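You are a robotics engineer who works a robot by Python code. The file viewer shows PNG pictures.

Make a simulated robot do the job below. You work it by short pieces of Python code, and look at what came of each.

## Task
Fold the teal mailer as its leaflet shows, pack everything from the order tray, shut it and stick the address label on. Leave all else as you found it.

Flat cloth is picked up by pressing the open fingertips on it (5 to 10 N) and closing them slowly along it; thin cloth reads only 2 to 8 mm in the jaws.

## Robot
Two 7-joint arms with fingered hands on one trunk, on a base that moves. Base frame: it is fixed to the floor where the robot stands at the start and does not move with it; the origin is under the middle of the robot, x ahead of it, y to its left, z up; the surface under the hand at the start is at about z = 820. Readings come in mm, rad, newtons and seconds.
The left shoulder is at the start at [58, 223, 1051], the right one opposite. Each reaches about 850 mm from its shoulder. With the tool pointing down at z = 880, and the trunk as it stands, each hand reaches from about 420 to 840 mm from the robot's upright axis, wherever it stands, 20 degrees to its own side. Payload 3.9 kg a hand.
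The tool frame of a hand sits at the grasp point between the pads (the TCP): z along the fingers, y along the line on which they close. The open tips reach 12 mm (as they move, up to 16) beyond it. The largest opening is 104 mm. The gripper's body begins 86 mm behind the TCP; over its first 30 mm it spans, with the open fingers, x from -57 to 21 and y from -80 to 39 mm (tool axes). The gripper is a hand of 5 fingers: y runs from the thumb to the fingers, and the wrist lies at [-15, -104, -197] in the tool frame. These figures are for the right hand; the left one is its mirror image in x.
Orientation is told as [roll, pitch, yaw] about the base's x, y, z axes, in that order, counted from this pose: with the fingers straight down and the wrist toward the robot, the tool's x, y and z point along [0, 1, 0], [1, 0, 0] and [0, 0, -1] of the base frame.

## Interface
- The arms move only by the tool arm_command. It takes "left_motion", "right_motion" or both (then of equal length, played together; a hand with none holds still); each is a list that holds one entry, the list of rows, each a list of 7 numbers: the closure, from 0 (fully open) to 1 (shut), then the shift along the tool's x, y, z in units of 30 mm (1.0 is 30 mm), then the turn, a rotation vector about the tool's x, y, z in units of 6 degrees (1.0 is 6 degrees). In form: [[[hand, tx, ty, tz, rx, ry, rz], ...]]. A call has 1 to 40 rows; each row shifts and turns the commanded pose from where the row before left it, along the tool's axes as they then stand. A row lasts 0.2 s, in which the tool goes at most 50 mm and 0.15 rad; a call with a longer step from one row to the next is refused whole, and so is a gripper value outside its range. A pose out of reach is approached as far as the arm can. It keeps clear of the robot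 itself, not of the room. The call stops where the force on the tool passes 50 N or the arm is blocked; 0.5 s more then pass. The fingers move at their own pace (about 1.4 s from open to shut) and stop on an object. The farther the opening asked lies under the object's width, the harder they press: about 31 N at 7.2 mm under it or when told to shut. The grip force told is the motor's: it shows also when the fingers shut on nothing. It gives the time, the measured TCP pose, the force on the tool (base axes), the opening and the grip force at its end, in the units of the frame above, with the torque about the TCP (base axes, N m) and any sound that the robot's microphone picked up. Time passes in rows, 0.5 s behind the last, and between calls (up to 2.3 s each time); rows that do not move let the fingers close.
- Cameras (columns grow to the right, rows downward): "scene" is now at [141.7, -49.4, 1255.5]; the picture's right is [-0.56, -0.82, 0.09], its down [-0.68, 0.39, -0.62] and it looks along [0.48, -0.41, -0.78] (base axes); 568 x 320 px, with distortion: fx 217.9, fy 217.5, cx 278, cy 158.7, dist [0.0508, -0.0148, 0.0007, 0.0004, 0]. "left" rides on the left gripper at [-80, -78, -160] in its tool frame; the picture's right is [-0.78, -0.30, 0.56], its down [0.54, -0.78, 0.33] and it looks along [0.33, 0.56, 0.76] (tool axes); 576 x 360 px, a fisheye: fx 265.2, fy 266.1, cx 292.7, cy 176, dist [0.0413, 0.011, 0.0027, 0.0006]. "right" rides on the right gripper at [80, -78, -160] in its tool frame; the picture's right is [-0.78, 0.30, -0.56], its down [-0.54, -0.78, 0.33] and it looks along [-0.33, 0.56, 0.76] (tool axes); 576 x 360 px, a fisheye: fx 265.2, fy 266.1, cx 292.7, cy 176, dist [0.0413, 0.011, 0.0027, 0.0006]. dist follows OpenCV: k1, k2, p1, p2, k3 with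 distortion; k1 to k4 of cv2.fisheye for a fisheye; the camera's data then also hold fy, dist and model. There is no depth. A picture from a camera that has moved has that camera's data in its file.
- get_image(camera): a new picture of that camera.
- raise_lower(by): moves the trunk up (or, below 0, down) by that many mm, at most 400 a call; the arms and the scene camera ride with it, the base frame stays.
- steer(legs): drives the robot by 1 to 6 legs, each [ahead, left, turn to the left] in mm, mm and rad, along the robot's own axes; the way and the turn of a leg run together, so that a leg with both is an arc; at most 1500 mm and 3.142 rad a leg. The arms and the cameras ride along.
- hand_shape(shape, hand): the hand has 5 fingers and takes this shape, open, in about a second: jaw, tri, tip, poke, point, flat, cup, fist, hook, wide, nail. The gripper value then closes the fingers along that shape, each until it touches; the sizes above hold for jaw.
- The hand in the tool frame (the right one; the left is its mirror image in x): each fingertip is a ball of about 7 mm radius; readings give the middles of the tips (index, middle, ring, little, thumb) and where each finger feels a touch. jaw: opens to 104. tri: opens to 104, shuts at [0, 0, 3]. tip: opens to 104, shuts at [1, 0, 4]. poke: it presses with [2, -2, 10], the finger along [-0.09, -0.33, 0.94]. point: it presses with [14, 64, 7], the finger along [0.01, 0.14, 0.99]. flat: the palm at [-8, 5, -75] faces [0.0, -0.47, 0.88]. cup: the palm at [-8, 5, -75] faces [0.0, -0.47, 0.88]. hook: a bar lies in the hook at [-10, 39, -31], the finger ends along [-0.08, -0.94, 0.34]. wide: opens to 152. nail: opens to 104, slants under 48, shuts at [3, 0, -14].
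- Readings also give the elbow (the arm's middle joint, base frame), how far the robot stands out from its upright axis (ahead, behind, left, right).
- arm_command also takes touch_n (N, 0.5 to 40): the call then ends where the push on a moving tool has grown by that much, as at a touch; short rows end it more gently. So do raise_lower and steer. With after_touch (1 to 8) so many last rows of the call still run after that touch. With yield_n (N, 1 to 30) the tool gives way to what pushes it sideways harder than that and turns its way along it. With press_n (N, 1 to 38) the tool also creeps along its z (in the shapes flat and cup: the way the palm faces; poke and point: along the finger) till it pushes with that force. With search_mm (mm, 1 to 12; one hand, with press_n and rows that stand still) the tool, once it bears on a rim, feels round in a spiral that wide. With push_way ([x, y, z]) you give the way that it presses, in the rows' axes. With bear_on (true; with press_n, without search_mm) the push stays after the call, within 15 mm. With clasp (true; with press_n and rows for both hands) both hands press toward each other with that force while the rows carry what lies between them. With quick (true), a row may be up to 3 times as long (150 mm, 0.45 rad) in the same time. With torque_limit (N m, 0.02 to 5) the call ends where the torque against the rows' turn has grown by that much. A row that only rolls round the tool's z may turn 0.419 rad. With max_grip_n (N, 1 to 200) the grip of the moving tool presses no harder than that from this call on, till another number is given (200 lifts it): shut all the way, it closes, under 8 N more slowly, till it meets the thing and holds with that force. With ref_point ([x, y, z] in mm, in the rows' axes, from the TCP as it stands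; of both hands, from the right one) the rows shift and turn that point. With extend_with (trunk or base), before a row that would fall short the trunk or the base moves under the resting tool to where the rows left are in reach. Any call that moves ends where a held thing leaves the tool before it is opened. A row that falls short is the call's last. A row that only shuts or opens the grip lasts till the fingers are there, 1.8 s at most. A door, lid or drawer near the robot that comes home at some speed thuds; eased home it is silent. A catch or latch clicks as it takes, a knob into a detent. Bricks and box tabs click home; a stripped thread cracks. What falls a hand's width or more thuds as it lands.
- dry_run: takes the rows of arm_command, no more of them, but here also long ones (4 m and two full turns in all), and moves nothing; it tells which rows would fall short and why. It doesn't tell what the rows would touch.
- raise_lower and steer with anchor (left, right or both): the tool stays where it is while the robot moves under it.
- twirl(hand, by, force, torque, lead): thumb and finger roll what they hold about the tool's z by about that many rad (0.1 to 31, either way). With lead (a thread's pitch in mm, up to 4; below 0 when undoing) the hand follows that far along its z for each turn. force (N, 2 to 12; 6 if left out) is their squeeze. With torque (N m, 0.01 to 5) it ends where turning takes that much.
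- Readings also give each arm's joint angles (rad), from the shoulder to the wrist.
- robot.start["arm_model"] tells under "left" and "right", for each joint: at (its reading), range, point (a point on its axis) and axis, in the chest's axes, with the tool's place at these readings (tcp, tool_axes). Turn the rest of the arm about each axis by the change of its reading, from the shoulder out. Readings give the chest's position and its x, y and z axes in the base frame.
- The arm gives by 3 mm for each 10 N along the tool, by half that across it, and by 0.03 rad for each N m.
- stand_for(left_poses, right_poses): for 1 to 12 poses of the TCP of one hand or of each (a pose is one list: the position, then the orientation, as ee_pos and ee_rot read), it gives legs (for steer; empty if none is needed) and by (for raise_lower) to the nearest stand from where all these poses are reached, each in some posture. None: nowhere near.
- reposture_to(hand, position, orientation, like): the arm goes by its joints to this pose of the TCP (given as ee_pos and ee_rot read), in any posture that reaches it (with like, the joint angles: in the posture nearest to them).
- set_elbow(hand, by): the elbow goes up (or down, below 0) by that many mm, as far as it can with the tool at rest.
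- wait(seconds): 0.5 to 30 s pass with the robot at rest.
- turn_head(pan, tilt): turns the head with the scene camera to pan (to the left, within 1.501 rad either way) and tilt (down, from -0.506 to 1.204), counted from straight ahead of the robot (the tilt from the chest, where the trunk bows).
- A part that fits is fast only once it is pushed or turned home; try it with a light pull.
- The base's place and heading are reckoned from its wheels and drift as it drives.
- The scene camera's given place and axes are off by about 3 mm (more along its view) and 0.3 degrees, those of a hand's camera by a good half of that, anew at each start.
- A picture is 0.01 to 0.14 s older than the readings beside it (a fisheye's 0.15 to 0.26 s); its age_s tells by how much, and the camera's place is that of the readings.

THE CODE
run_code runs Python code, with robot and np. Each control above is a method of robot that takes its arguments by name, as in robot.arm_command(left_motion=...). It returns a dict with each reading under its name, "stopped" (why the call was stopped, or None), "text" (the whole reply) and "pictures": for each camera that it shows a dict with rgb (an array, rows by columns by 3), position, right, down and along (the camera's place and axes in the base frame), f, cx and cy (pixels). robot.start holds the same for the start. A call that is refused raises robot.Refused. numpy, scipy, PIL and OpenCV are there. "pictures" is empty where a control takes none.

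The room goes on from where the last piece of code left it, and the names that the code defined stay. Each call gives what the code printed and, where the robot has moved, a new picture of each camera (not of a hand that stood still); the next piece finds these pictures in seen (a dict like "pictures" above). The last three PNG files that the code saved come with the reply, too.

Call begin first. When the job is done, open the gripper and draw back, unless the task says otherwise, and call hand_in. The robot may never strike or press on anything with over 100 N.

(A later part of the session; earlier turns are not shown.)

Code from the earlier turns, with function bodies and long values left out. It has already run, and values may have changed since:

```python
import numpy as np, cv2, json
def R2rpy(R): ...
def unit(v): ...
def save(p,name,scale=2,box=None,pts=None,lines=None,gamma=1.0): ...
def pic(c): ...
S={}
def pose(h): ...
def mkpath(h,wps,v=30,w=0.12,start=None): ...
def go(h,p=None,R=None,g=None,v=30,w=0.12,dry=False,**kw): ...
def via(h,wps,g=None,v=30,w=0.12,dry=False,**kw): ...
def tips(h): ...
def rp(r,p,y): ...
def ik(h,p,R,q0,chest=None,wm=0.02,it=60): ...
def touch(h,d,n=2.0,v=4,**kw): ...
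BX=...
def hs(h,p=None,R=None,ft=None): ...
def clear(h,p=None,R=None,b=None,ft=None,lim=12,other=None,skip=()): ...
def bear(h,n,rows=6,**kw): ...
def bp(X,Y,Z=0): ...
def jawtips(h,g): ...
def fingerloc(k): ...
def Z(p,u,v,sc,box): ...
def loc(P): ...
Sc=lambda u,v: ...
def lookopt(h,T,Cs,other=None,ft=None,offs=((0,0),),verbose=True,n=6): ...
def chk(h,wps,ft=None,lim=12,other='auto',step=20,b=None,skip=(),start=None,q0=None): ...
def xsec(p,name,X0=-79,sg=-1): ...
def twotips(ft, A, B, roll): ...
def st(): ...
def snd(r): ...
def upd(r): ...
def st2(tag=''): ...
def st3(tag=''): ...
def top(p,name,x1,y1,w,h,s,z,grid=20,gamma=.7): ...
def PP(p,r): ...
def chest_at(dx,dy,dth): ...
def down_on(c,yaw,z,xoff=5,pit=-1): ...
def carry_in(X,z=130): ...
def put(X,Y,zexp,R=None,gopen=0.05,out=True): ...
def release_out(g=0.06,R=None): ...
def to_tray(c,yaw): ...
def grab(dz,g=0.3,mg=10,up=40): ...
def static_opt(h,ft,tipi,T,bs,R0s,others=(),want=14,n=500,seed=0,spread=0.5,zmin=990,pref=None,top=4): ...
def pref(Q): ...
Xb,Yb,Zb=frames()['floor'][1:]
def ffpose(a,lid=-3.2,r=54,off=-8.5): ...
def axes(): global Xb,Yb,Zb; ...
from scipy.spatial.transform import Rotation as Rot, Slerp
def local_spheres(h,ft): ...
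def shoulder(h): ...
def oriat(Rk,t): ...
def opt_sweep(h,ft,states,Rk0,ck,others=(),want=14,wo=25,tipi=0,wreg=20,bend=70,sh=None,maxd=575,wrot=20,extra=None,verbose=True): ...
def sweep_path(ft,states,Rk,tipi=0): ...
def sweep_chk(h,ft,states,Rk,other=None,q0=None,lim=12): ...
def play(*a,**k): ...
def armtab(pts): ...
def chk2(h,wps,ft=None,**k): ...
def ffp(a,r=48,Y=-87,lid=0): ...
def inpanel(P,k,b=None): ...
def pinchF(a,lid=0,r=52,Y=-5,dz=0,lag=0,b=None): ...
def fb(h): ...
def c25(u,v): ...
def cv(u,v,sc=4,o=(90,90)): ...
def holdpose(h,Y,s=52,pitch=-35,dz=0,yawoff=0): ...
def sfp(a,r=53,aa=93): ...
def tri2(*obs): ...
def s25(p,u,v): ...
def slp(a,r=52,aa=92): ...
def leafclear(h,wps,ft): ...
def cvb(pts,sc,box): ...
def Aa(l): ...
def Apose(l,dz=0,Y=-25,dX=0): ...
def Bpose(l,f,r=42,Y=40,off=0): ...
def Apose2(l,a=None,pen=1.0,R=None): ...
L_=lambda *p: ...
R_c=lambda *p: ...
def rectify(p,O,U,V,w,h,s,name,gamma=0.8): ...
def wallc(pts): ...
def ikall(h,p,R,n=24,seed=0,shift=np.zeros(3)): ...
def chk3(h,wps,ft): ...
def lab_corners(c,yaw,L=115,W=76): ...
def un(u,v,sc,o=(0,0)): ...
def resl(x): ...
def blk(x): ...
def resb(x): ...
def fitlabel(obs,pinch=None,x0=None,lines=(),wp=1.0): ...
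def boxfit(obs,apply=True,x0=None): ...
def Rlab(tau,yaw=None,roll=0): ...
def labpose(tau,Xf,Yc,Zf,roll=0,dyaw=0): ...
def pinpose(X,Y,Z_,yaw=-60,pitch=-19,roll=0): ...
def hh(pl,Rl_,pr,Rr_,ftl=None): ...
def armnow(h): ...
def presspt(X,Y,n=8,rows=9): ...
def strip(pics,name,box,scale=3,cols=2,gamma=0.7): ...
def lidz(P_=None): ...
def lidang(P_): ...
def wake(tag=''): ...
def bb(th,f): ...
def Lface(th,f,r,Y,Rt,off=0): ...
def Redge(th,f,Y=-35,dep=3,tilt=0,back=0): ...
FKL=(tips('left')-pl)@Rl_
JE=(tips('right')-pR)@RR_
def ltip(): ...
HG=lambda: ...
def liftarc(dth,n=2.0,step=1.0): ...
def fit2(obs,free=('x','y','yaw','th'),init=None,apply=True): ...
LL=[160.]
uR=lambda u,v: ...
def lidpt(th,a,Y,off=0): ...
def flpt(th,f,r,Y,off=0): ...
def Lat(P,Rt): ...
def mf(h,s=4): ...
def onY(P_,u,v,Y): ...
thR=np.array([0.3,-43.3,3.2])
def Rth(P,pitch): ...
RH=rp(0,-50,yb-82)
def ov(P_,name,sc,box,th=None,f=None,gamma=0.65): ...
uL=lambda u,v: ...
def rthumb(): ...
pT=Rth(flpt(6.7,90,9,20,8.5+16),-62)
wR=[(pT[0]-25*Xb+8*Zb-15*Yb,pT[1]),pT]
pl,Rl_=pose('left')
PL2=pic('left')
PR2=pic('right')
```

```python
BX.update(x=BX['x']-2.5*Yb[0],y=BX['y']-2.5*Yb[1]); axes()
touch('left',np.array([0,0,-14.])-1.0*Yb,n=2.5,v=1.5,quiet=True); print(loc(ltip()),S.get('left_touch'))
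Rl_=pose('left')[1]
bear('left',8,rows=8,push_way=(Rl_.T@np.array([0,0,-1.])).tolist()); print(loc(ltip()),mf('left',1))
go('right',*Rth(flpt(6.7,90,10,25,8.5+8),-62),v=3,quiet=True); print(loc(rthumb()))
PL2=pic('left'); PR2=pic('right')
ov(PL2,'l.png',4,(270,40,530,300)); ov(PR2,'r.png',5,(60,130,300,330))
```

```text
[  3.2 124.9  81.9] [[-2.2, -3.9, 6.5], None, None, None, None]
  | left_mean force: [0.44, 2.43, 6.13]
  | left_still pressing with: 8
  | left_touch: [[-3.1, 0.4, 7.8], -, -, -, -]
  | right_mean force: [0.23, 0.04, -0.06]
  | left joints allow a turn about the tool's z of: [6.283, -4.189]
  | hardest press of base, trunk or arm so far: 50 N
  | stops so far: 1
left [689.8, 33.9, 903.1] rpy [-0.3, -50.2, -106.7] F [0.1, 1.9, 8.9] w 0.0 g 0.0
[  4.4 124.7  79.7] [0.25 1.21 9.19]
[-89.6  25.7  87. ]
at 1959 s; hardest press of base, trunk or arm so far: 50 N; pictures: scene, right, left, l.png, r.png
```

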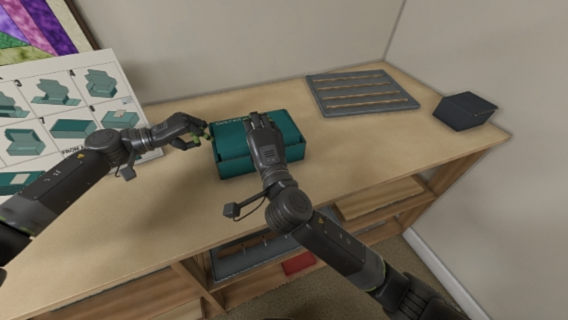

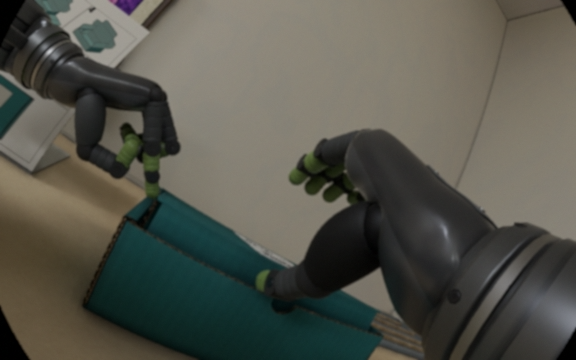

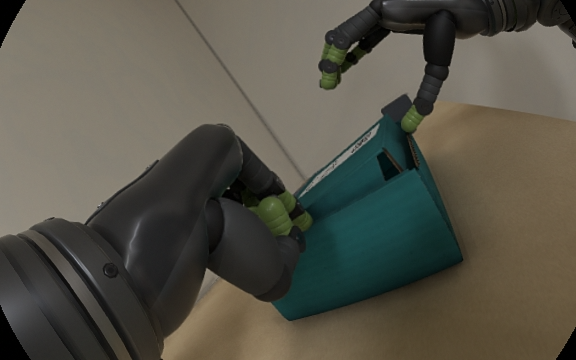

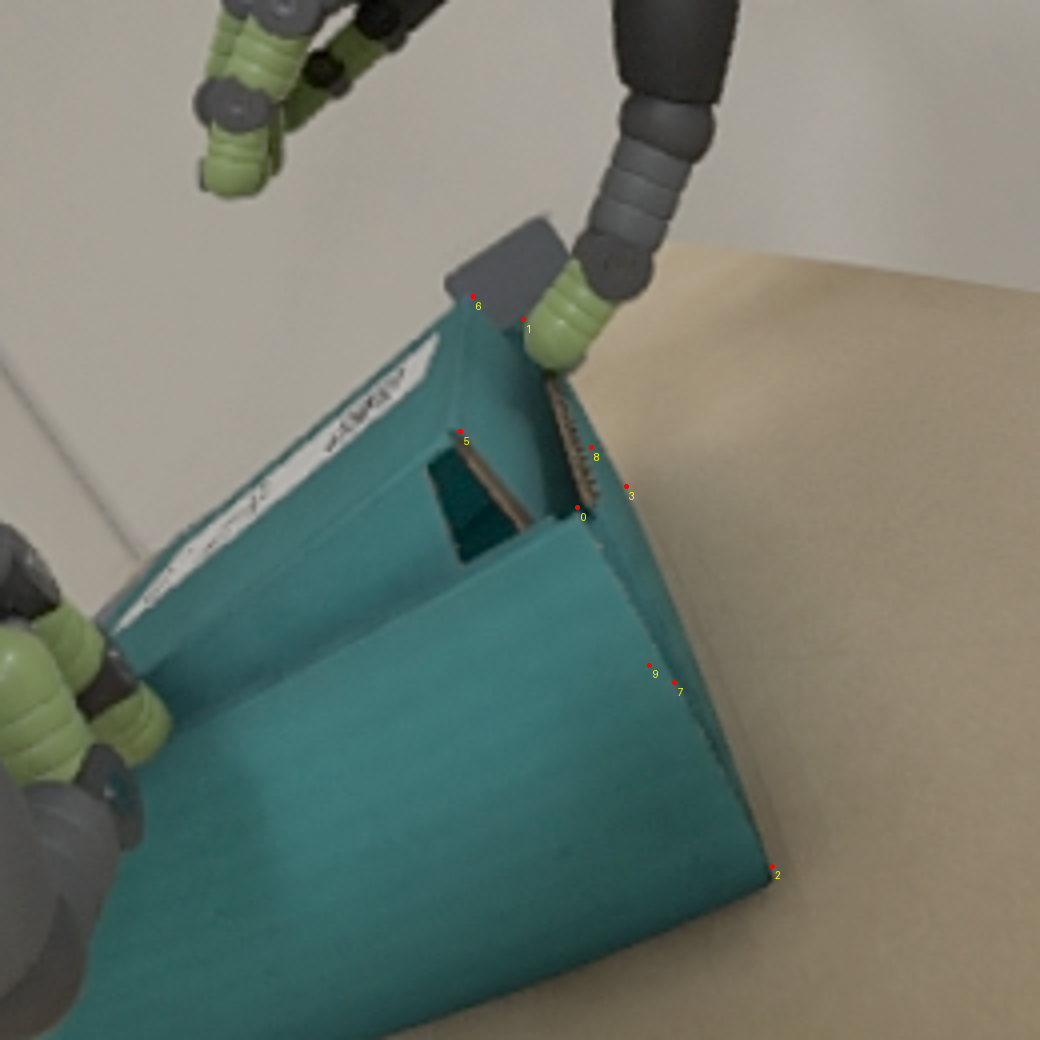

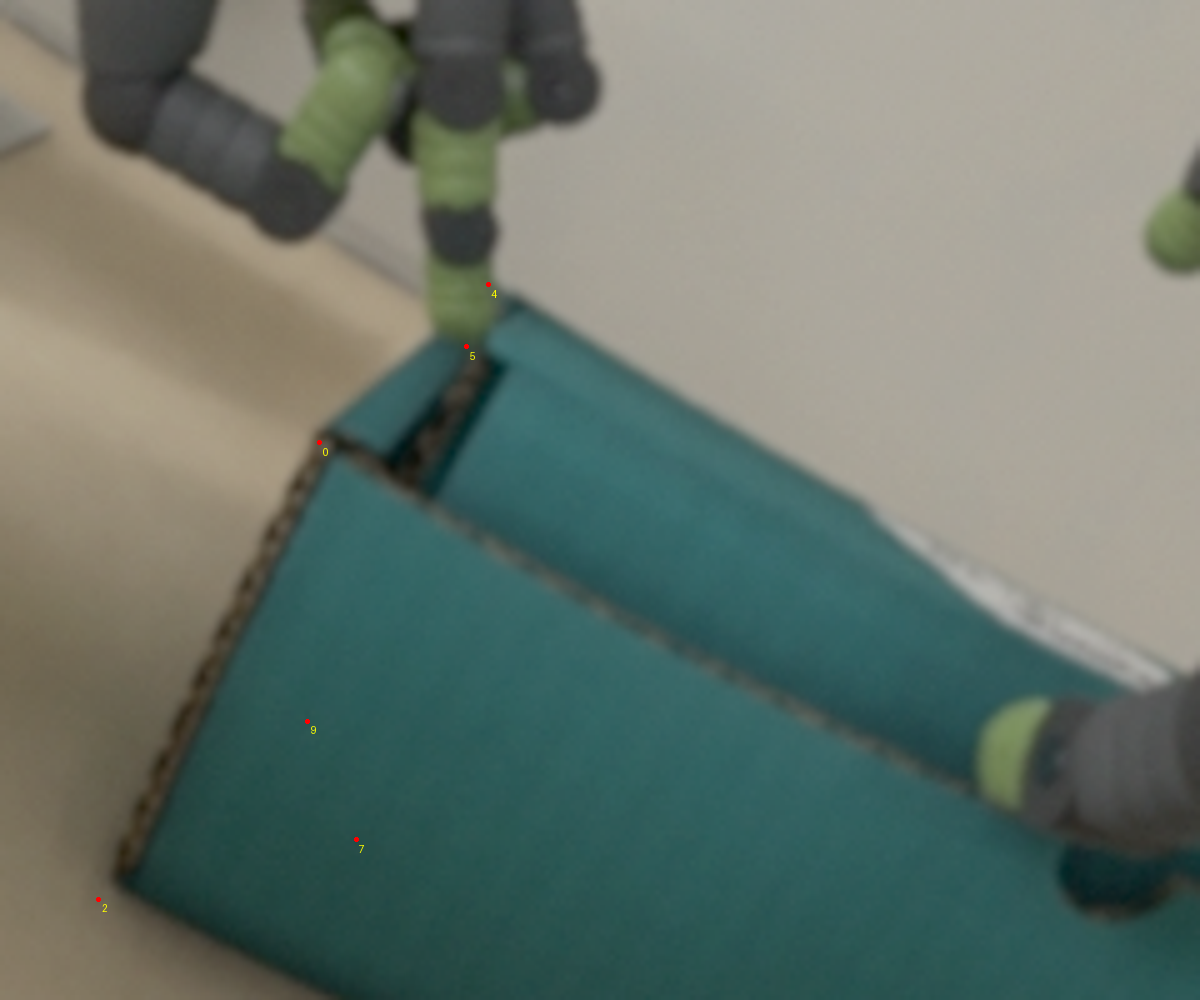

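```python
touch('right',Xb*14-2*Zb,n=2.0,v=1.2,quiet=True); print(S['stopped'],loc(rthumb()),S.get('right_touch'))
print(mf('right',1))
def liftR(dth,n=2.5,step=0.9,rot=0.6):
    pr,Rq=pose('right'); t0=rthumb(); N_=int(round(abs(dth)/step)); path=[]
    for i in range(1,N_+1):
        M=Rot.from_rotvec(Yb*np.radians(dth*i/N_)).as_matrix(); t_=HG()+M@(t0-HG())
        Rt=Rot.from_rotvec(Yb*np.radians(rot*dth*i/N_)).as_matrix()@Rq; path.append((t_-Rt@thR,Rt))
    d=HG()-t0; d-=Yb*(d@Yb); d=unit(d)
    print('end',loc(path[-1][0]+path[-1][1]@thR),np.degrees(R2rpy(path[-1][1])).round())
    play({'right':path},press_n=n,push_way=(Rq.T@d).tolist(),quiet=True)
    print(S['stopped'],loc(rthumb()),S.get('right_touch'),S['right_contact_force'],'L',loc(ltip()),S.get('left_still pressing with'))
if S.get('right_touch') and S['right_touch'][4] and loc(rthumb())[0]<-74:
    liftR(11); print(mf('right',1))
PL2=pic('left'); PR2=pic('right')
ov(PL2,'l.png',4,(270,20,530,280),th=17.7,f=96)
```

```text
stopped in row 12 (right hand): the force on the tool changed by as much as was asked; the commanded pose now lies on the row's line, as far along as the tool got [-77.9  25.6  84. ] [None, None, None, None, [-0.4, -42.8, 9.3]]
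[-1.04  0.12 -0.11]
end [-73.8  25.7 114.8] [ -0. -55. -25.]
None [-71.2  25.9 114.6] [None, None, None, None, [-0.3, -44.7, 10.2]] [-0.4, -0.5, 0.1] L [  5.1 124.1  80.5] 8
[-0.64  0.1   0.41]
at 1967 s; hardest press of base, trunk or arm so far: 50 N; pictures: scene, right, l.png
```

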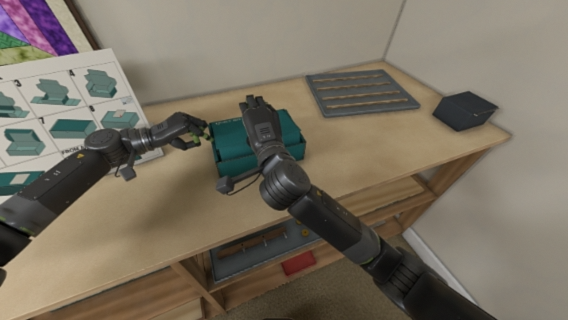

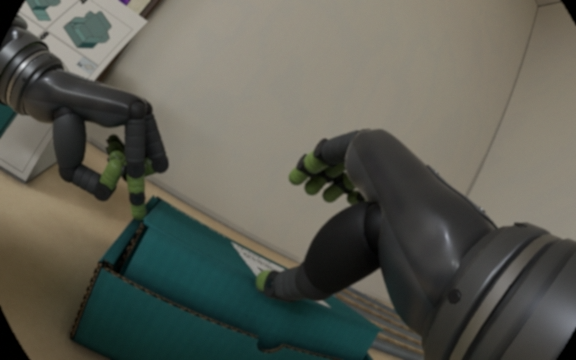

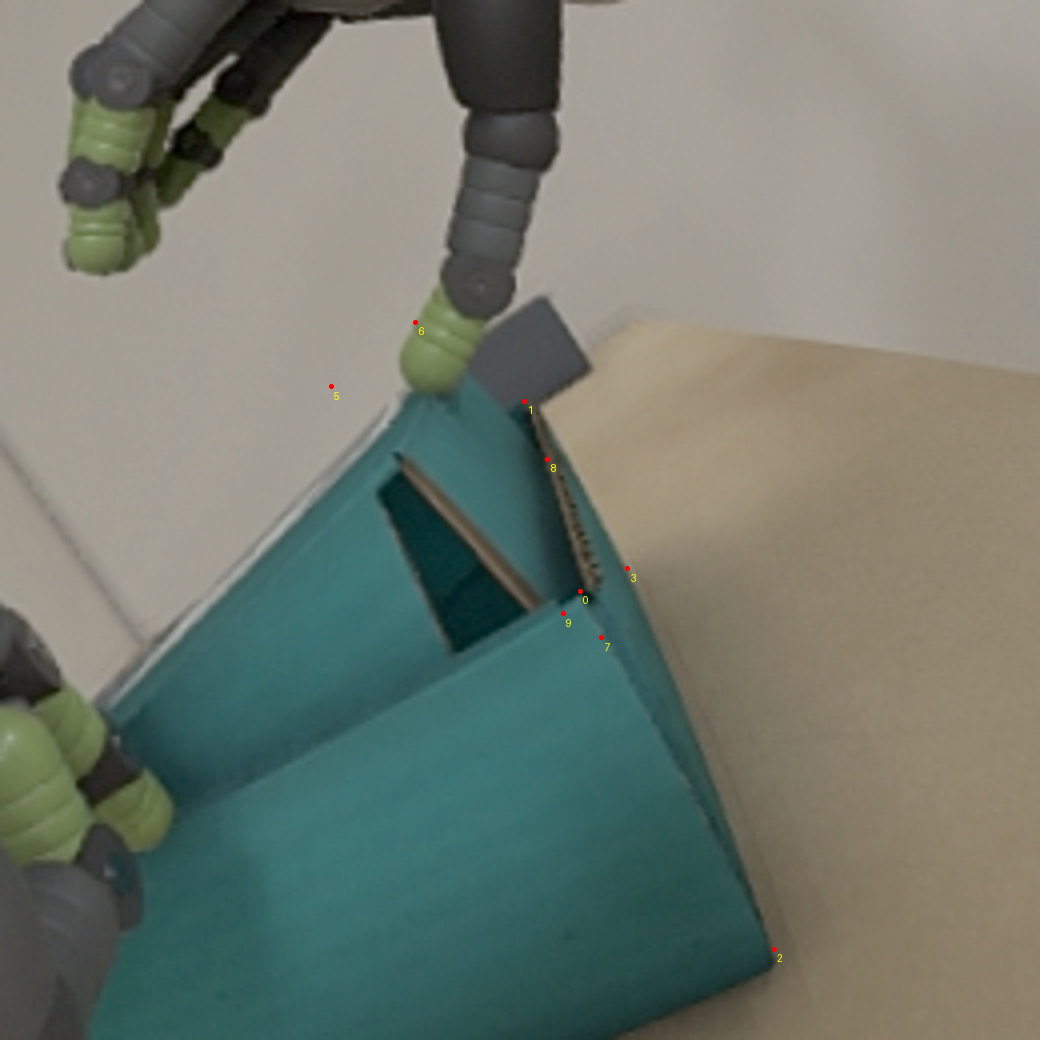

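```python
def flapfit(P_,a,b,sc,org):
    A_=onY(P_,*un(*a,sc,org),109); B_=onY(P_,*un(*b,sc,org),109)
    th=np.degrees(np.arctan2(A_[2]-76.5,82.5-A_[0])); ph=np.degrees(np.arctan2(B_[2]-A_[2],B_[0]-A_[0]))%360
    print('E',A_,'B',B_,'theta %.1f f %.1f L %.1f'%(th,ph-180+th,np.hypot(A_[2]-76.5,82.5-A_[0]))); return th,ph-180+th
th,f=flapfit(PL2,(401,460),(535,606),4,(270,20))
pr,Rq=pose('right'); t0=rthumb()
via('right',[Rth(t0-14*Xb,-56),Rth(bp(-90,25,88),-60)],v=6,w=0.05,quiet=True)
touch('right',Xb*16-2*Zb,n=2.0,v=1.2,quiet=True); print(S['stopped'],loc(rthumb()),S.get('right_touch'))
pr,Rq=pose('right'); play({'right':[(pr,Rq)]*8},press_n=3.5,push_way=(Rq.T@Xb).tolist(),quiet=True); print(loc(rthumb()),mf('right',1))
PL2=pic('left'); ov(PL2,'l.png',4,(270,20,530,280),th=th,f=f)
```

```text
E [-67.9 109.  106.7] B [-73.8 109.   73.3] theta 11.4 f 91.3 L 153.4
stopped in row 14 (right hand): the force on the tool changed by as much as was asked; the commanded pose now lies on the row's line, as far along as the tool got [-74.9  24.7  86.6] [None, None, None, None, [-0.3, -41.5, 8.9]]
[-74.6  24.7  85.5] [-2.42 -0.5  -0.2 ]
at 1976 s; hardest press of base, trunk or arm so far: 50 N; pictures: scene, right, l.png
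```

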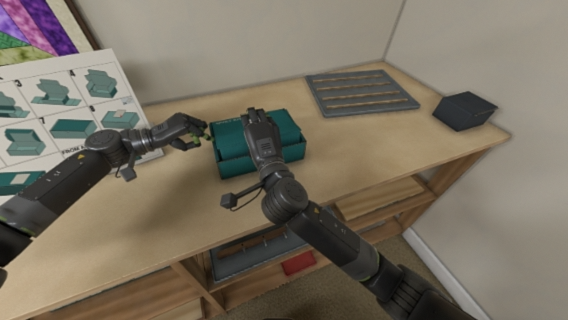

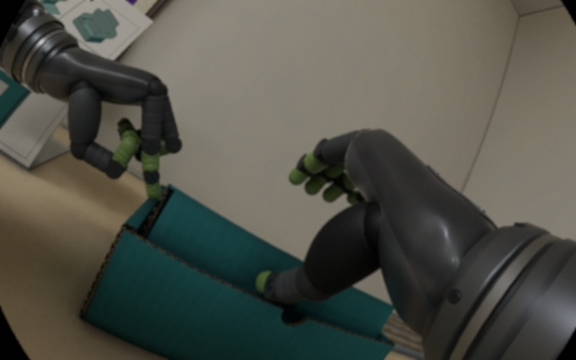

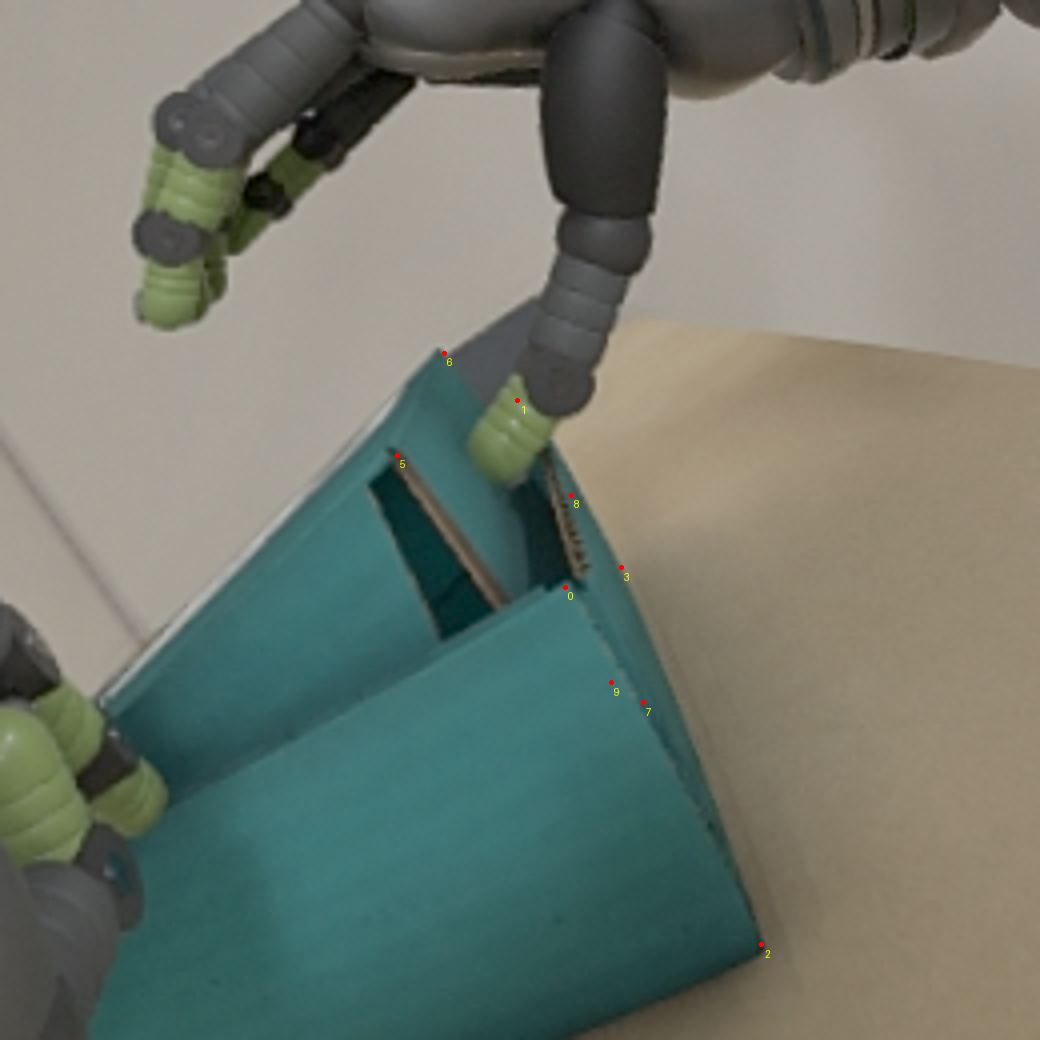

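```python
th,f=flapfit(PL2,(393,453),(502,606),4,(270,20))
def arcR(dth,dr=0,step=0.9,rot=0.6,**kw):
    pr,Rq=pose('right'); t0=rthumb(); N_=max(2,int(round(abs(dth)/step))); path=[]
    d=HG()-t0; d-=Yb*(d@Yb); d=unit(d)
    for i in range(1,N_+1):
        M=Rot.from_rotvec(Yb*np.radians(dth*i/N_)).as_matrix(); t_=HG()+M@(t0+d*dr*min(1,2*i/N_)-HG())
        Rt=Rot.from_rotvec(Yb*np.radians(rot*dth*i/N_)).as_matrix()@Rq; path.append((t_-Rt@thR,Rt))
    play({'right':path},quiet=True,**kw)
    print(S['stopped'],loc(rthumb()),np.degrees(R2rpy(pose('right')[1])).round(),S.get('right_touch'),'L',loc(ltip()),S.get('left_still pressing with'))
arcR(15,dr=1.5); print(mf('right',1))
PL2=pic('left'); ov(PL2,'l.png',4,(250,20,510,280),th=26.4,f=100)
```

```text
E [-69.2 109.  106.9] B [-70.6 109.   74.6] theta 11.3 f 98.8 L 154.7
None [-64.2  26.  125.3] [  0. -51. -25.] [None, None, None, None, [-0.5, -41.0, 8.9]] L [  5.9 124.   78.6] 8
[-1.86  0.42 -0.01]
at 1981 s; hardest press of base, trunk or arm so far: 50 N; pictures: scene, right, l.png
```

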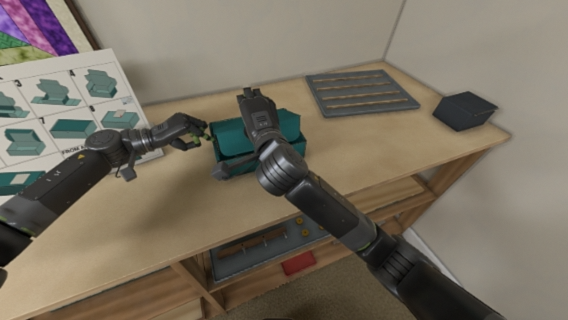

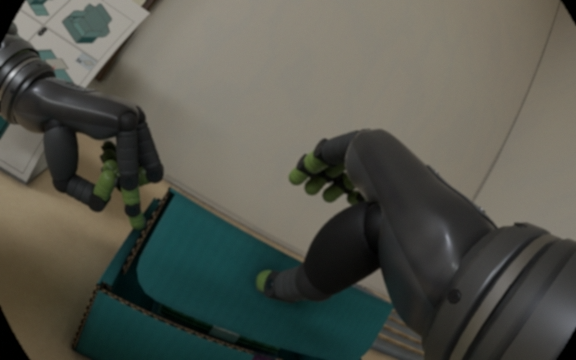

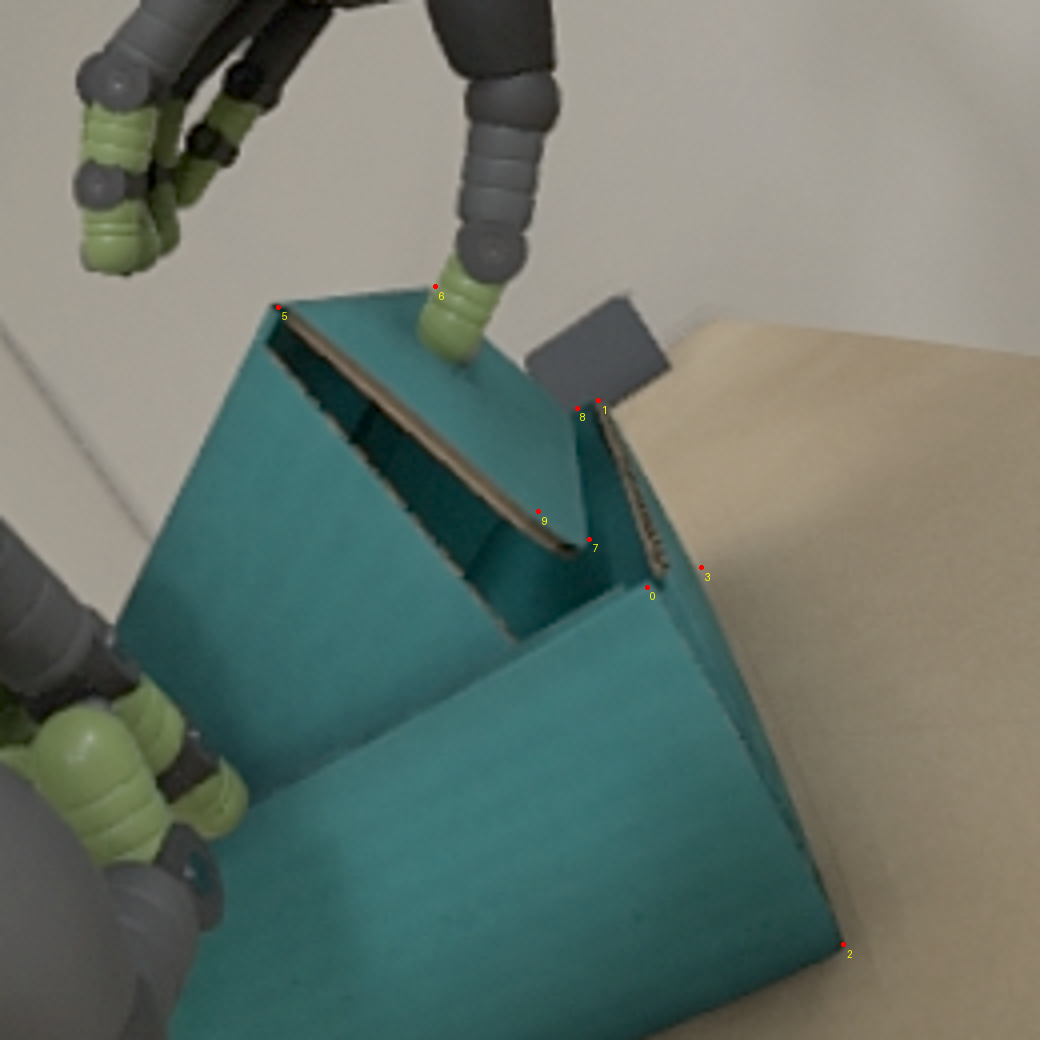

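```python
arcR(11.5,dr=0.5); print(mf('right',2))
P1=pic('left')
pr,Rq=pose('right'); t0=rthumb(); d=unit(HG()-t0-Yb*((HG()-t0)@Yb))
go('right',pr-d*22,Rq,v=1.5,quiet=True); print(loc(rthumb()),mf('right',2),S.get('right_touch'))
PL2=pic('left'); ov(P1,'l0.png',3,(230,20,510,280),th=38,f=102); ov(PL2,'l.png',4,(230,20,510,280),th=38,f=85)
```

```text
None [-50.2  26.1 154.4] [ -0. -44. -25.] [None, None, None, None, [0.6, -42.7, 8.8]] L [  6.1 123.7  78.8] 8
[-2.59  0.6   0.36]
[-69.1  25.6 165. ] [-0.07 -0.06 -0.18] None
at 1991 s; hardest press of base, trunk or arm so far: 50 N; pictures: scene, right, l0.png, l.png
```

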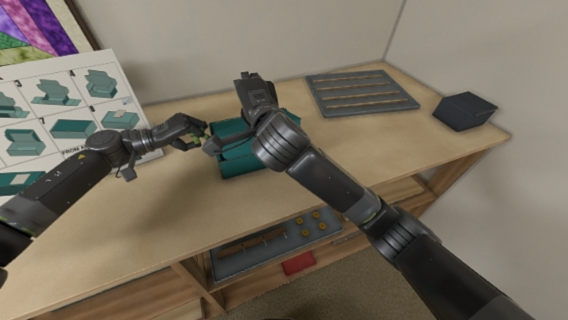

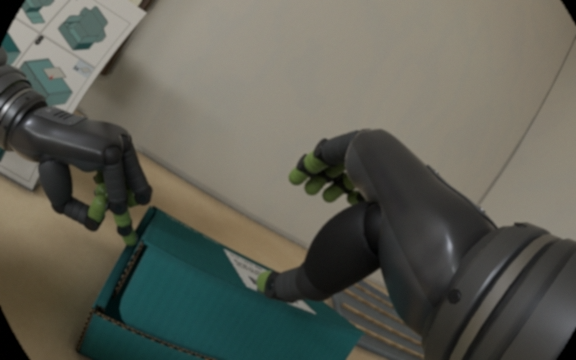

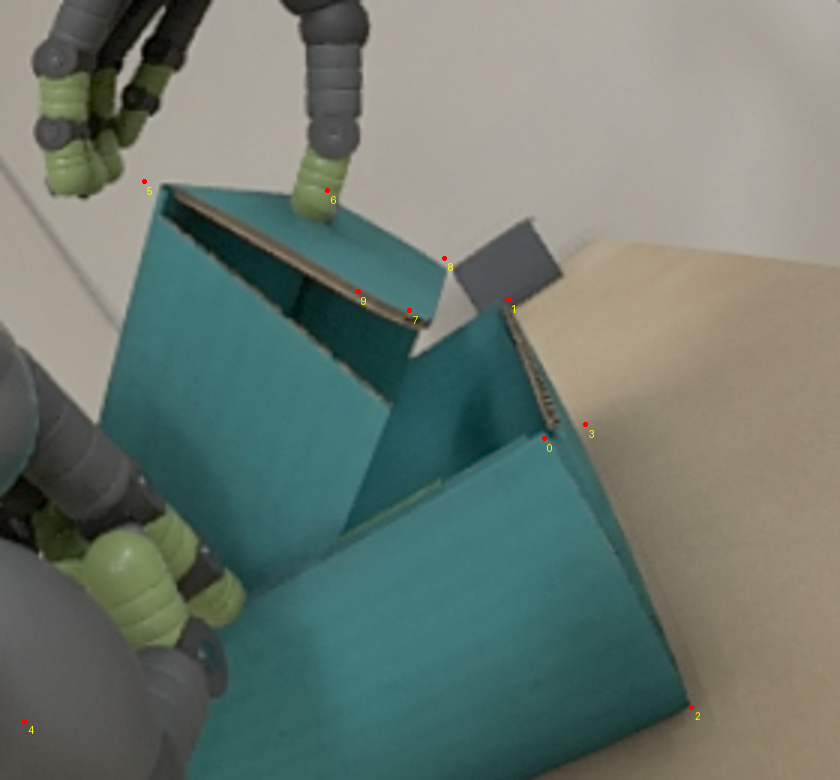

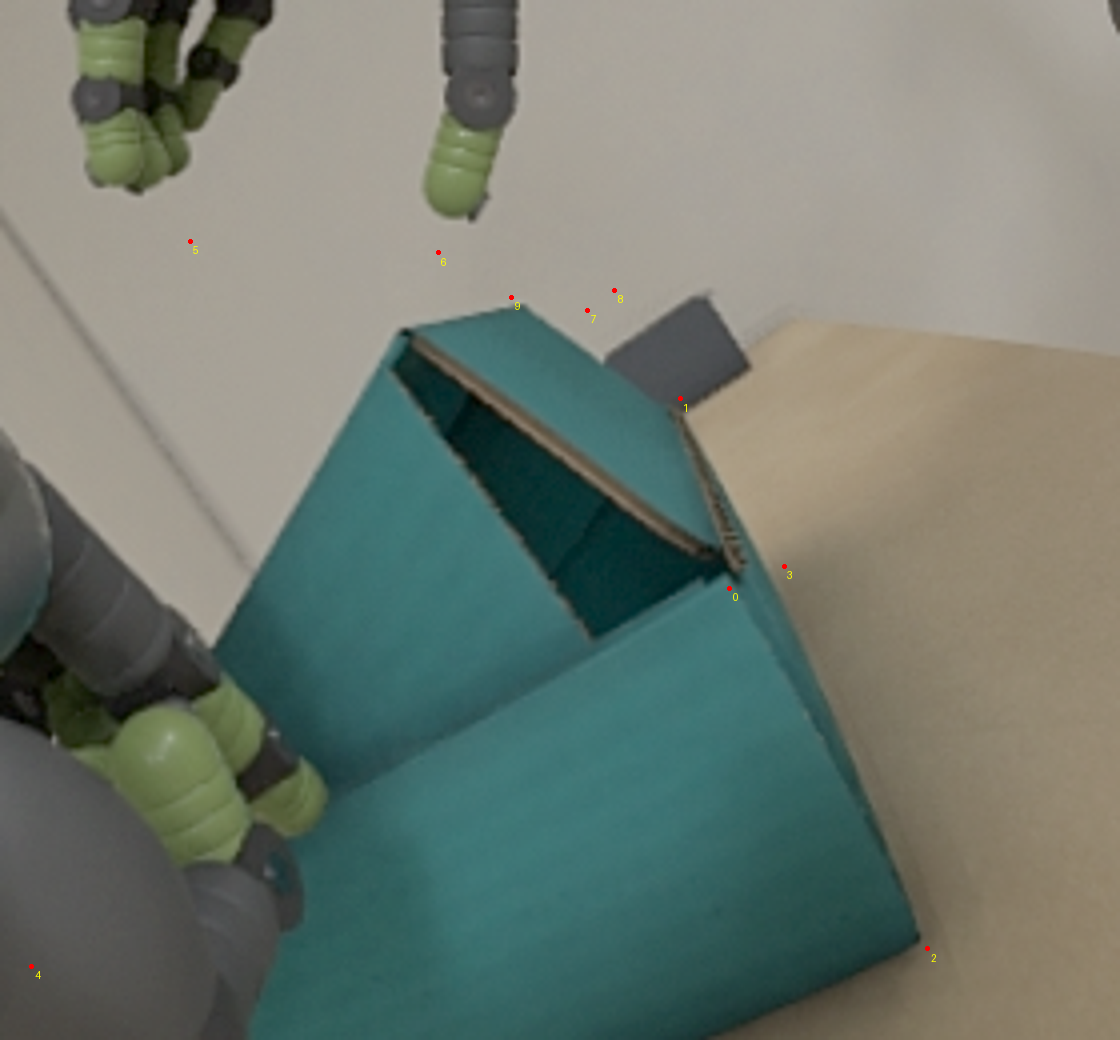

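```python
flapfit(P1,(172,190),(400,317),3,(230,20))
th,f=flapfit(PL2,(411,336),(690,543),4,(230,20))
for nm,uv,Y_ in (('tip',(722,553),100),('wall top',(738,566),121),('side tip',(592,636),116)):
    print(nm,onY(PL2,*un(*uv,4,(230,20)),Y_))
save(PL2,'l.png',14,(380,110,440,175),gamma=0.5); PR2=pic('right'); save(PR2,'r.png',4,(70,200,380,360),gamma=0.5)
```

```text
E [-42.9 109.  167.6] B [-69.1 109.  112.6] theta 36.0 f 100.5 L 155.0
E [-60.4 109.  136.4] B [-79.9 109.   81.8] theta 22.7 f 93.1 L 154.9
tip [-82.9 100.   75.2]
wall top [-85.6 121.   77.5]
side tip [-58.5 116.   78.5]
at 1991 s; hardest press of base, trunk or arm so far: 50 N; pictures: l.png, r.png
```

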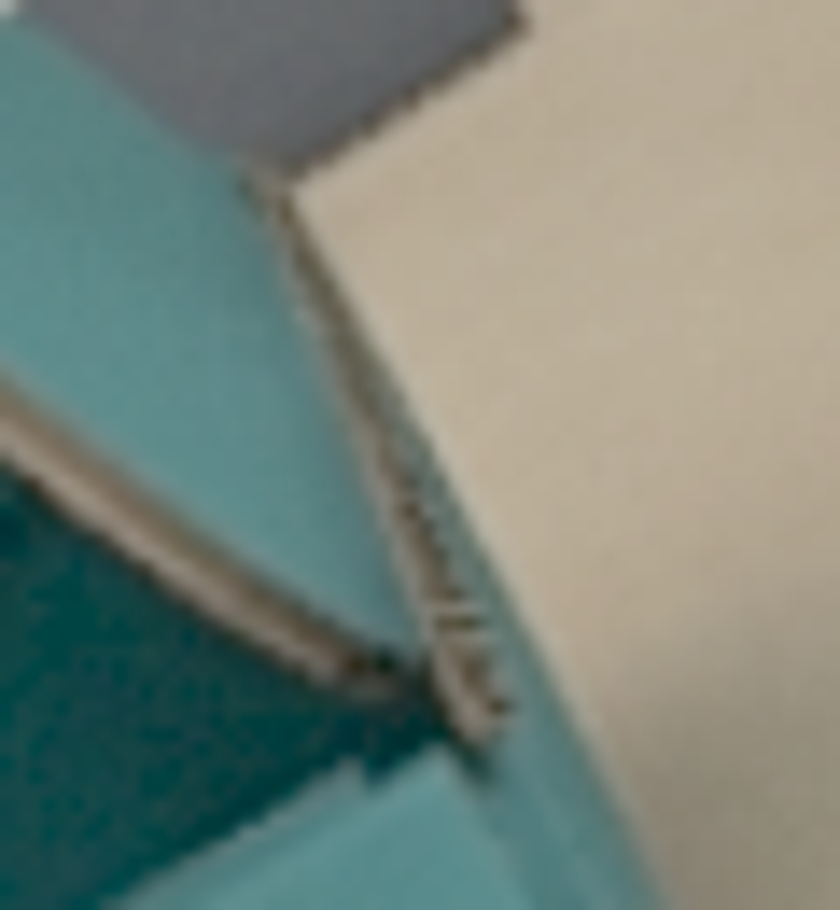

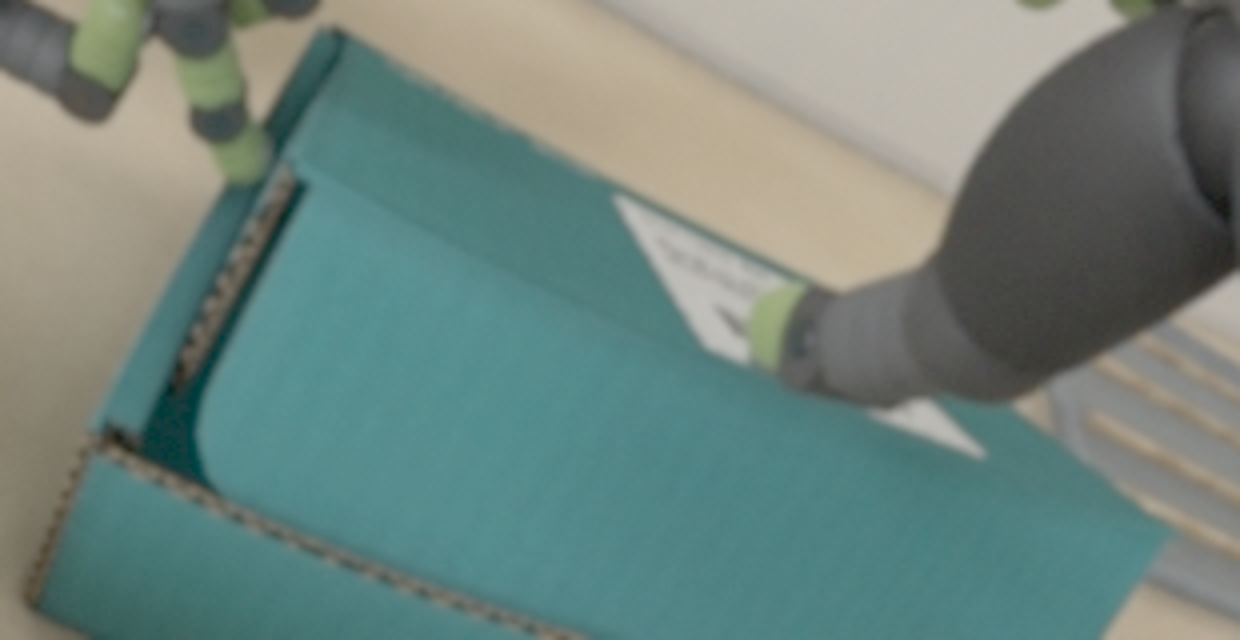

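```python
BX.update(lid=90-22.7,fF=93); LL[0]=155.
def JT(g):
    J=jawtips('right',g); return (J[0]+J[1])/2*np.array([0,1,1]),J[4]*np.array([0,1,1])
def Rfin(P,pitch,g): Rt=rp(0,pitch,BX['yaw']); return P-Rt@JT(g)[0],Rt
def Rthb(P,pitch,g): Rt=rp(0,pitch,BX['yaw']); return P-Rt@JT(g)[1],Rt
g1=0.58
pr,Rq=pose('right')
pF=Rfin(flpt(22.7,93,20,25,8.5+10),-62,g1)
print(loc(pF[0]),loc(pF[0]+pF[1]@JT(g1)[1]))
w1=(pr-45*Xb+5*Zb,rp(0,-50,BX['yaw'])); w2=(pF[0]-22*Xb+10*Zb,pF[1])
q_=np.array(S['right_joint angles'])
for p_,Rt in mkpath('right',[w1,w2,pF],v=20,w=0.15):
    q_,e_,mg_,pts_=ik('right',p_,Rt,q_,it=40); print(loc(p_),round(e_,1),round(armtab(pts_)),hh(*pose('left'),p_,Rt)[0],clear('right',p_,Rt,dict(BX),jawtips('right',g1),10))
```

```text
[-101.4   25.   100.1] [-112.4   25.    74. ]
[-55.2  26.1 198.9] 0.0 124 127 
[-70.2  26.1 200.5] 0.0 129 136 
[-85.2  26.1 202.2] 0.0 132 144 
[-92.9  25.9 183.8] 0.0 130 137 
[-100.5   25.6  165.4] 0.0 129 131 
[-108.1   25.4  146.9] 0.0 123 128 
[-115.7   25.2  128.5] 0.0 100 128 
[-123.4   25.   110.1] 0.0 78 130 
[-112.4   25.   105.1] 0.0 70 122 
[-101.4   25.   100.1] 0.0 62 114 fF:tip1 3,tip0 4,tip2 7
at 1991 s; hardest press of base, trunk or arm so far: 50 N; pictures: none, as the robot has not moved
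```

```python
via('right',[w1,w2],g=g1,v=14,w=0.07,quiet=True)
go('right',*pF,g=g1,v=5,quiet=True)
def rfin(g): p_,R_=pose('right'); return p_+R_@JT(g)[0]
def rthb(g): p_,R_=pose('right'); return p_+R_@JT(g)[1]
print(loc(rfin(g1)),[loc(t_) for t_ in tips('right')],armnow('right'))
go('right',*Rfin(flpt(22.7,101,20,25,8.0),-62,g1),g=g1,v=1.5,quiet=True,touch_n=4)
print(S['stopped'],loc(rfin(g1)),mf('right',2),S.get('right_touch'))
PL2=pic('left'); ov(PL2,'l.png',4,(250,20,510,280),th=22.7,f=101)
```

```text
[-84.6  26.4 123.6] [array([-84.7,  32.7, 124.3]), array([-84.3,  15.4, 124.6]), array([-86.9,  -1.6, 127.1]), array([-97.1, -16.6, 135.3]), array([-112.2,   26.7,   72.7])] (64, [75.1, -43.0, 819.6], [0.553, 0.251, -1.028, 1.998, -0.873, -0.873, 1.175])
None [-73.2  24.3 115.7] [-0.12  0.22 -0.07] None
at 2000 s; hardest press of base, trunk or arm so far: 50 N; pictures: scene, right, l.png
```

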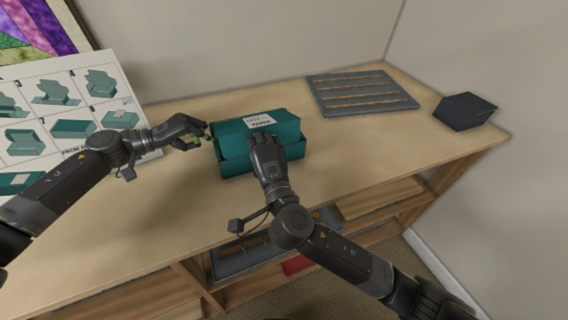

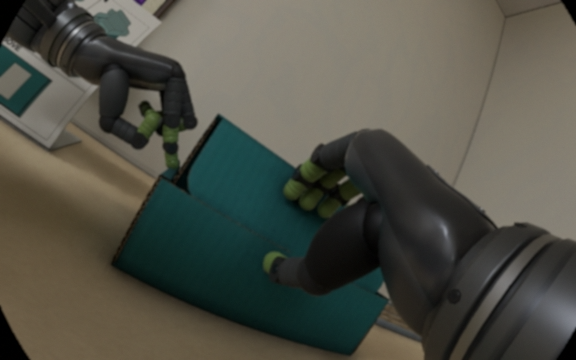

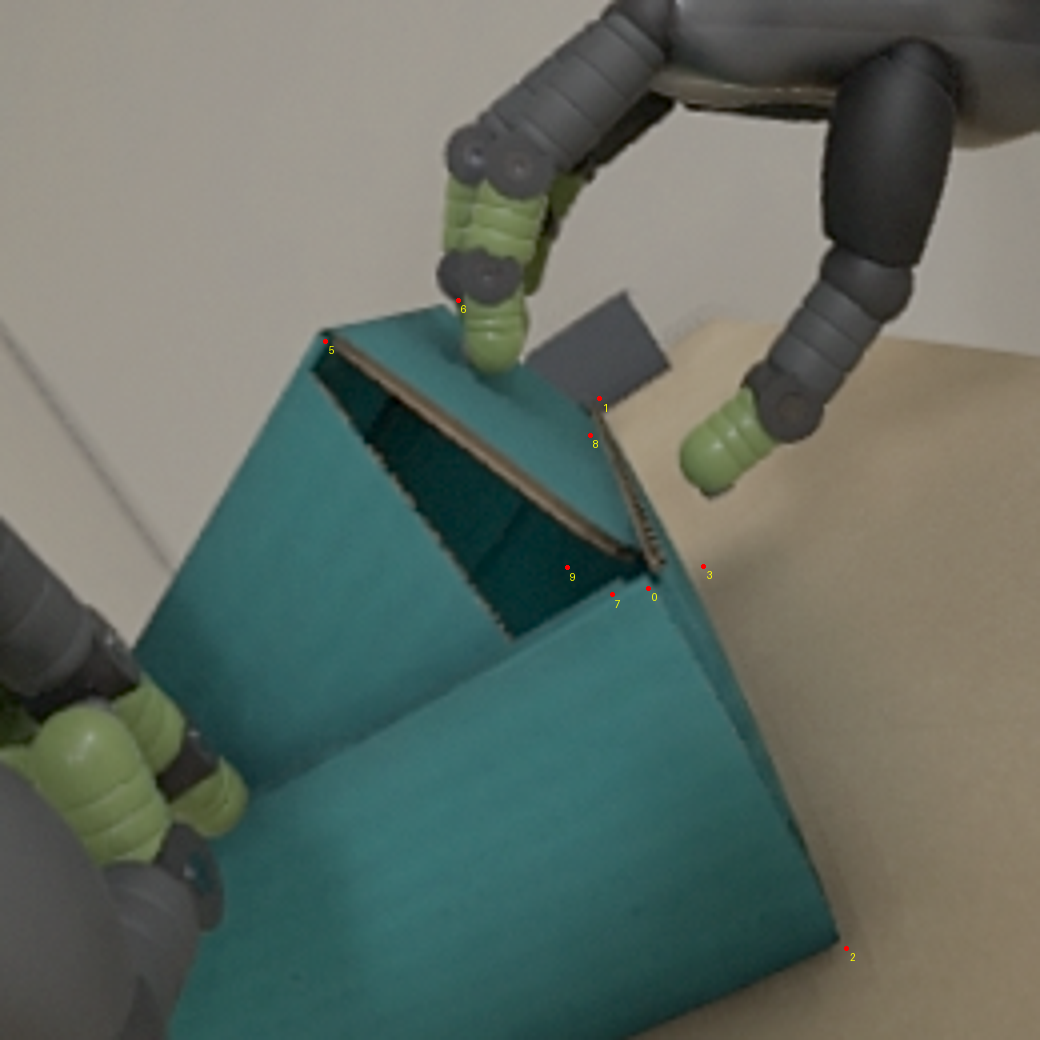

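```python
nin=unit(flpt(22.7,96,20,0,0)-flpt(22.7,96,20,0,10))
go('right',*Rfin(rfin(g1)+6*nin,-59,g1),g=g1,v=1.2,w=0.015,quiet=True)
print(S['stopped'],loc(rfin(g1)),loc(rthb(g1)),mf('right',2),S.get('right_touch'))
PL2=pic('left'); ov(PL2,'l.png',4,(250,20,510,280),th=22.7,f=101)
```

```text
None [-67.8  24.5 116.7] [-97.9  24.5  68.8] [-3.26 -0.51  0.27] [[10.3, 31.0, 12.0], None, None, None, None]
at 2003 s; hardest press of base, trunk or arm so far: 50 N; pictures: scene, right, l.png
```

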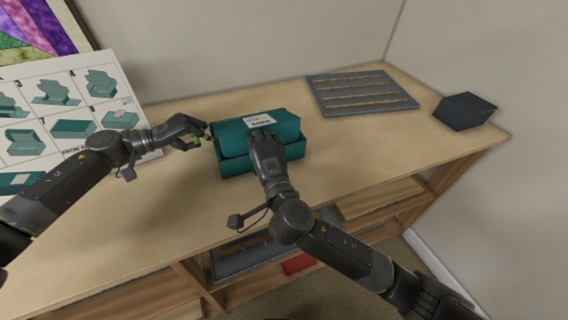

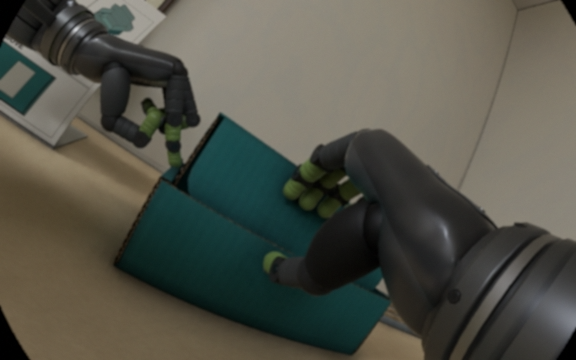

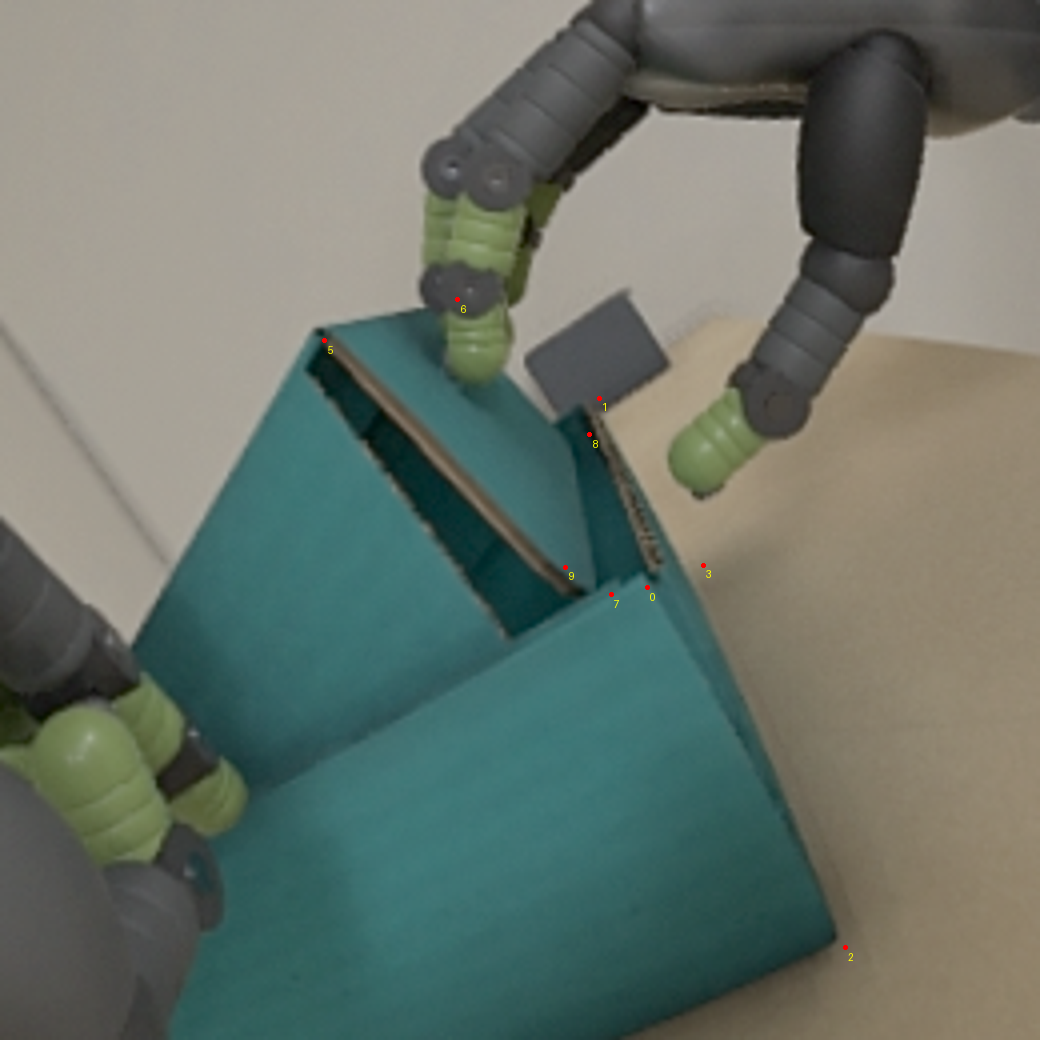

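```python
t0=rfin(g1); path=[]; N_=20
for i in range(1,N_+1):
    s_=i/N_; M=Rot.from_rotvec(Yb*np.radians(16.5*s_)).as_matrix(); t_=HG()+M@(t0-HG())
    pi=-59-10*max(0,(s_-0.45)/0.55); path.append(Rfin(t_,pi,g1))
    tb=loc(path[-1][0]+path[-1][1]@JT(g1)[1]); T_=loc(flpt(22.7+16.5*s_,103,67,0))
    if i%3==2: print(i,tb,'wall',round(np.hypot(tb[0]+86,max(0,tb[2]-75)),1),'tip',T_,round(np.hypot(tb[0]-T_[0],tb[2]-T_[2]),1))
play({'right':path},g=g1,quiet=True)
print(S['stopped'],loc(rfin(g1)),loc(rthb(g1)),mf('right',1),S.get('right_touch'),armnow('right'),loc(ltip()))
PL2=pic('left'); ov(PL2,'l.png',4,(250,10,510,270),th=39,f=103)
```

```text
2 [-95.7  24.6  71.9] wall 9.7 tip [-71.9  -0.   74.2] 23.9
5 [-93.7  24.6  78.2] wall 8.3 tip [-71.8   0.   80.9] 22.1
8 [-91.4  24.6  84.5] wall 10.9 tip [-71.5   0.   87.5] 20.1
11 [-87.3  24.6  89.7] wall 14.8 tip [-70.8   0.   94.2] 17.1
14 [-82.1  24.6  94.4] wall 19.8 tip [-69.9   0.  100.8] 13.8
17 [-76.7  24.6  99.1] wall 25.8 tip [-68.7   0.  107.3] 11.5
20 [-70.9  24.6 103.8] wall 32.5 tip [-67.2   0.  113.8] 10.7
Traceback (most recent call last):
  File "code320", line 7, in <module>
    play({'right':path},g=g1,quiet=True)
    ~~~~^^^^^^^^^^^^^^^^^^^^^^^^^^^^^^^^
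  File "code175", line 6, in play
    return _play(*a,**k)
AttributeError: 'float' object has no attribute 'get'
at 2003 s; hardest press of base, trunk or arm so far: 50 N; pictures: none, as the robot has not moved
```

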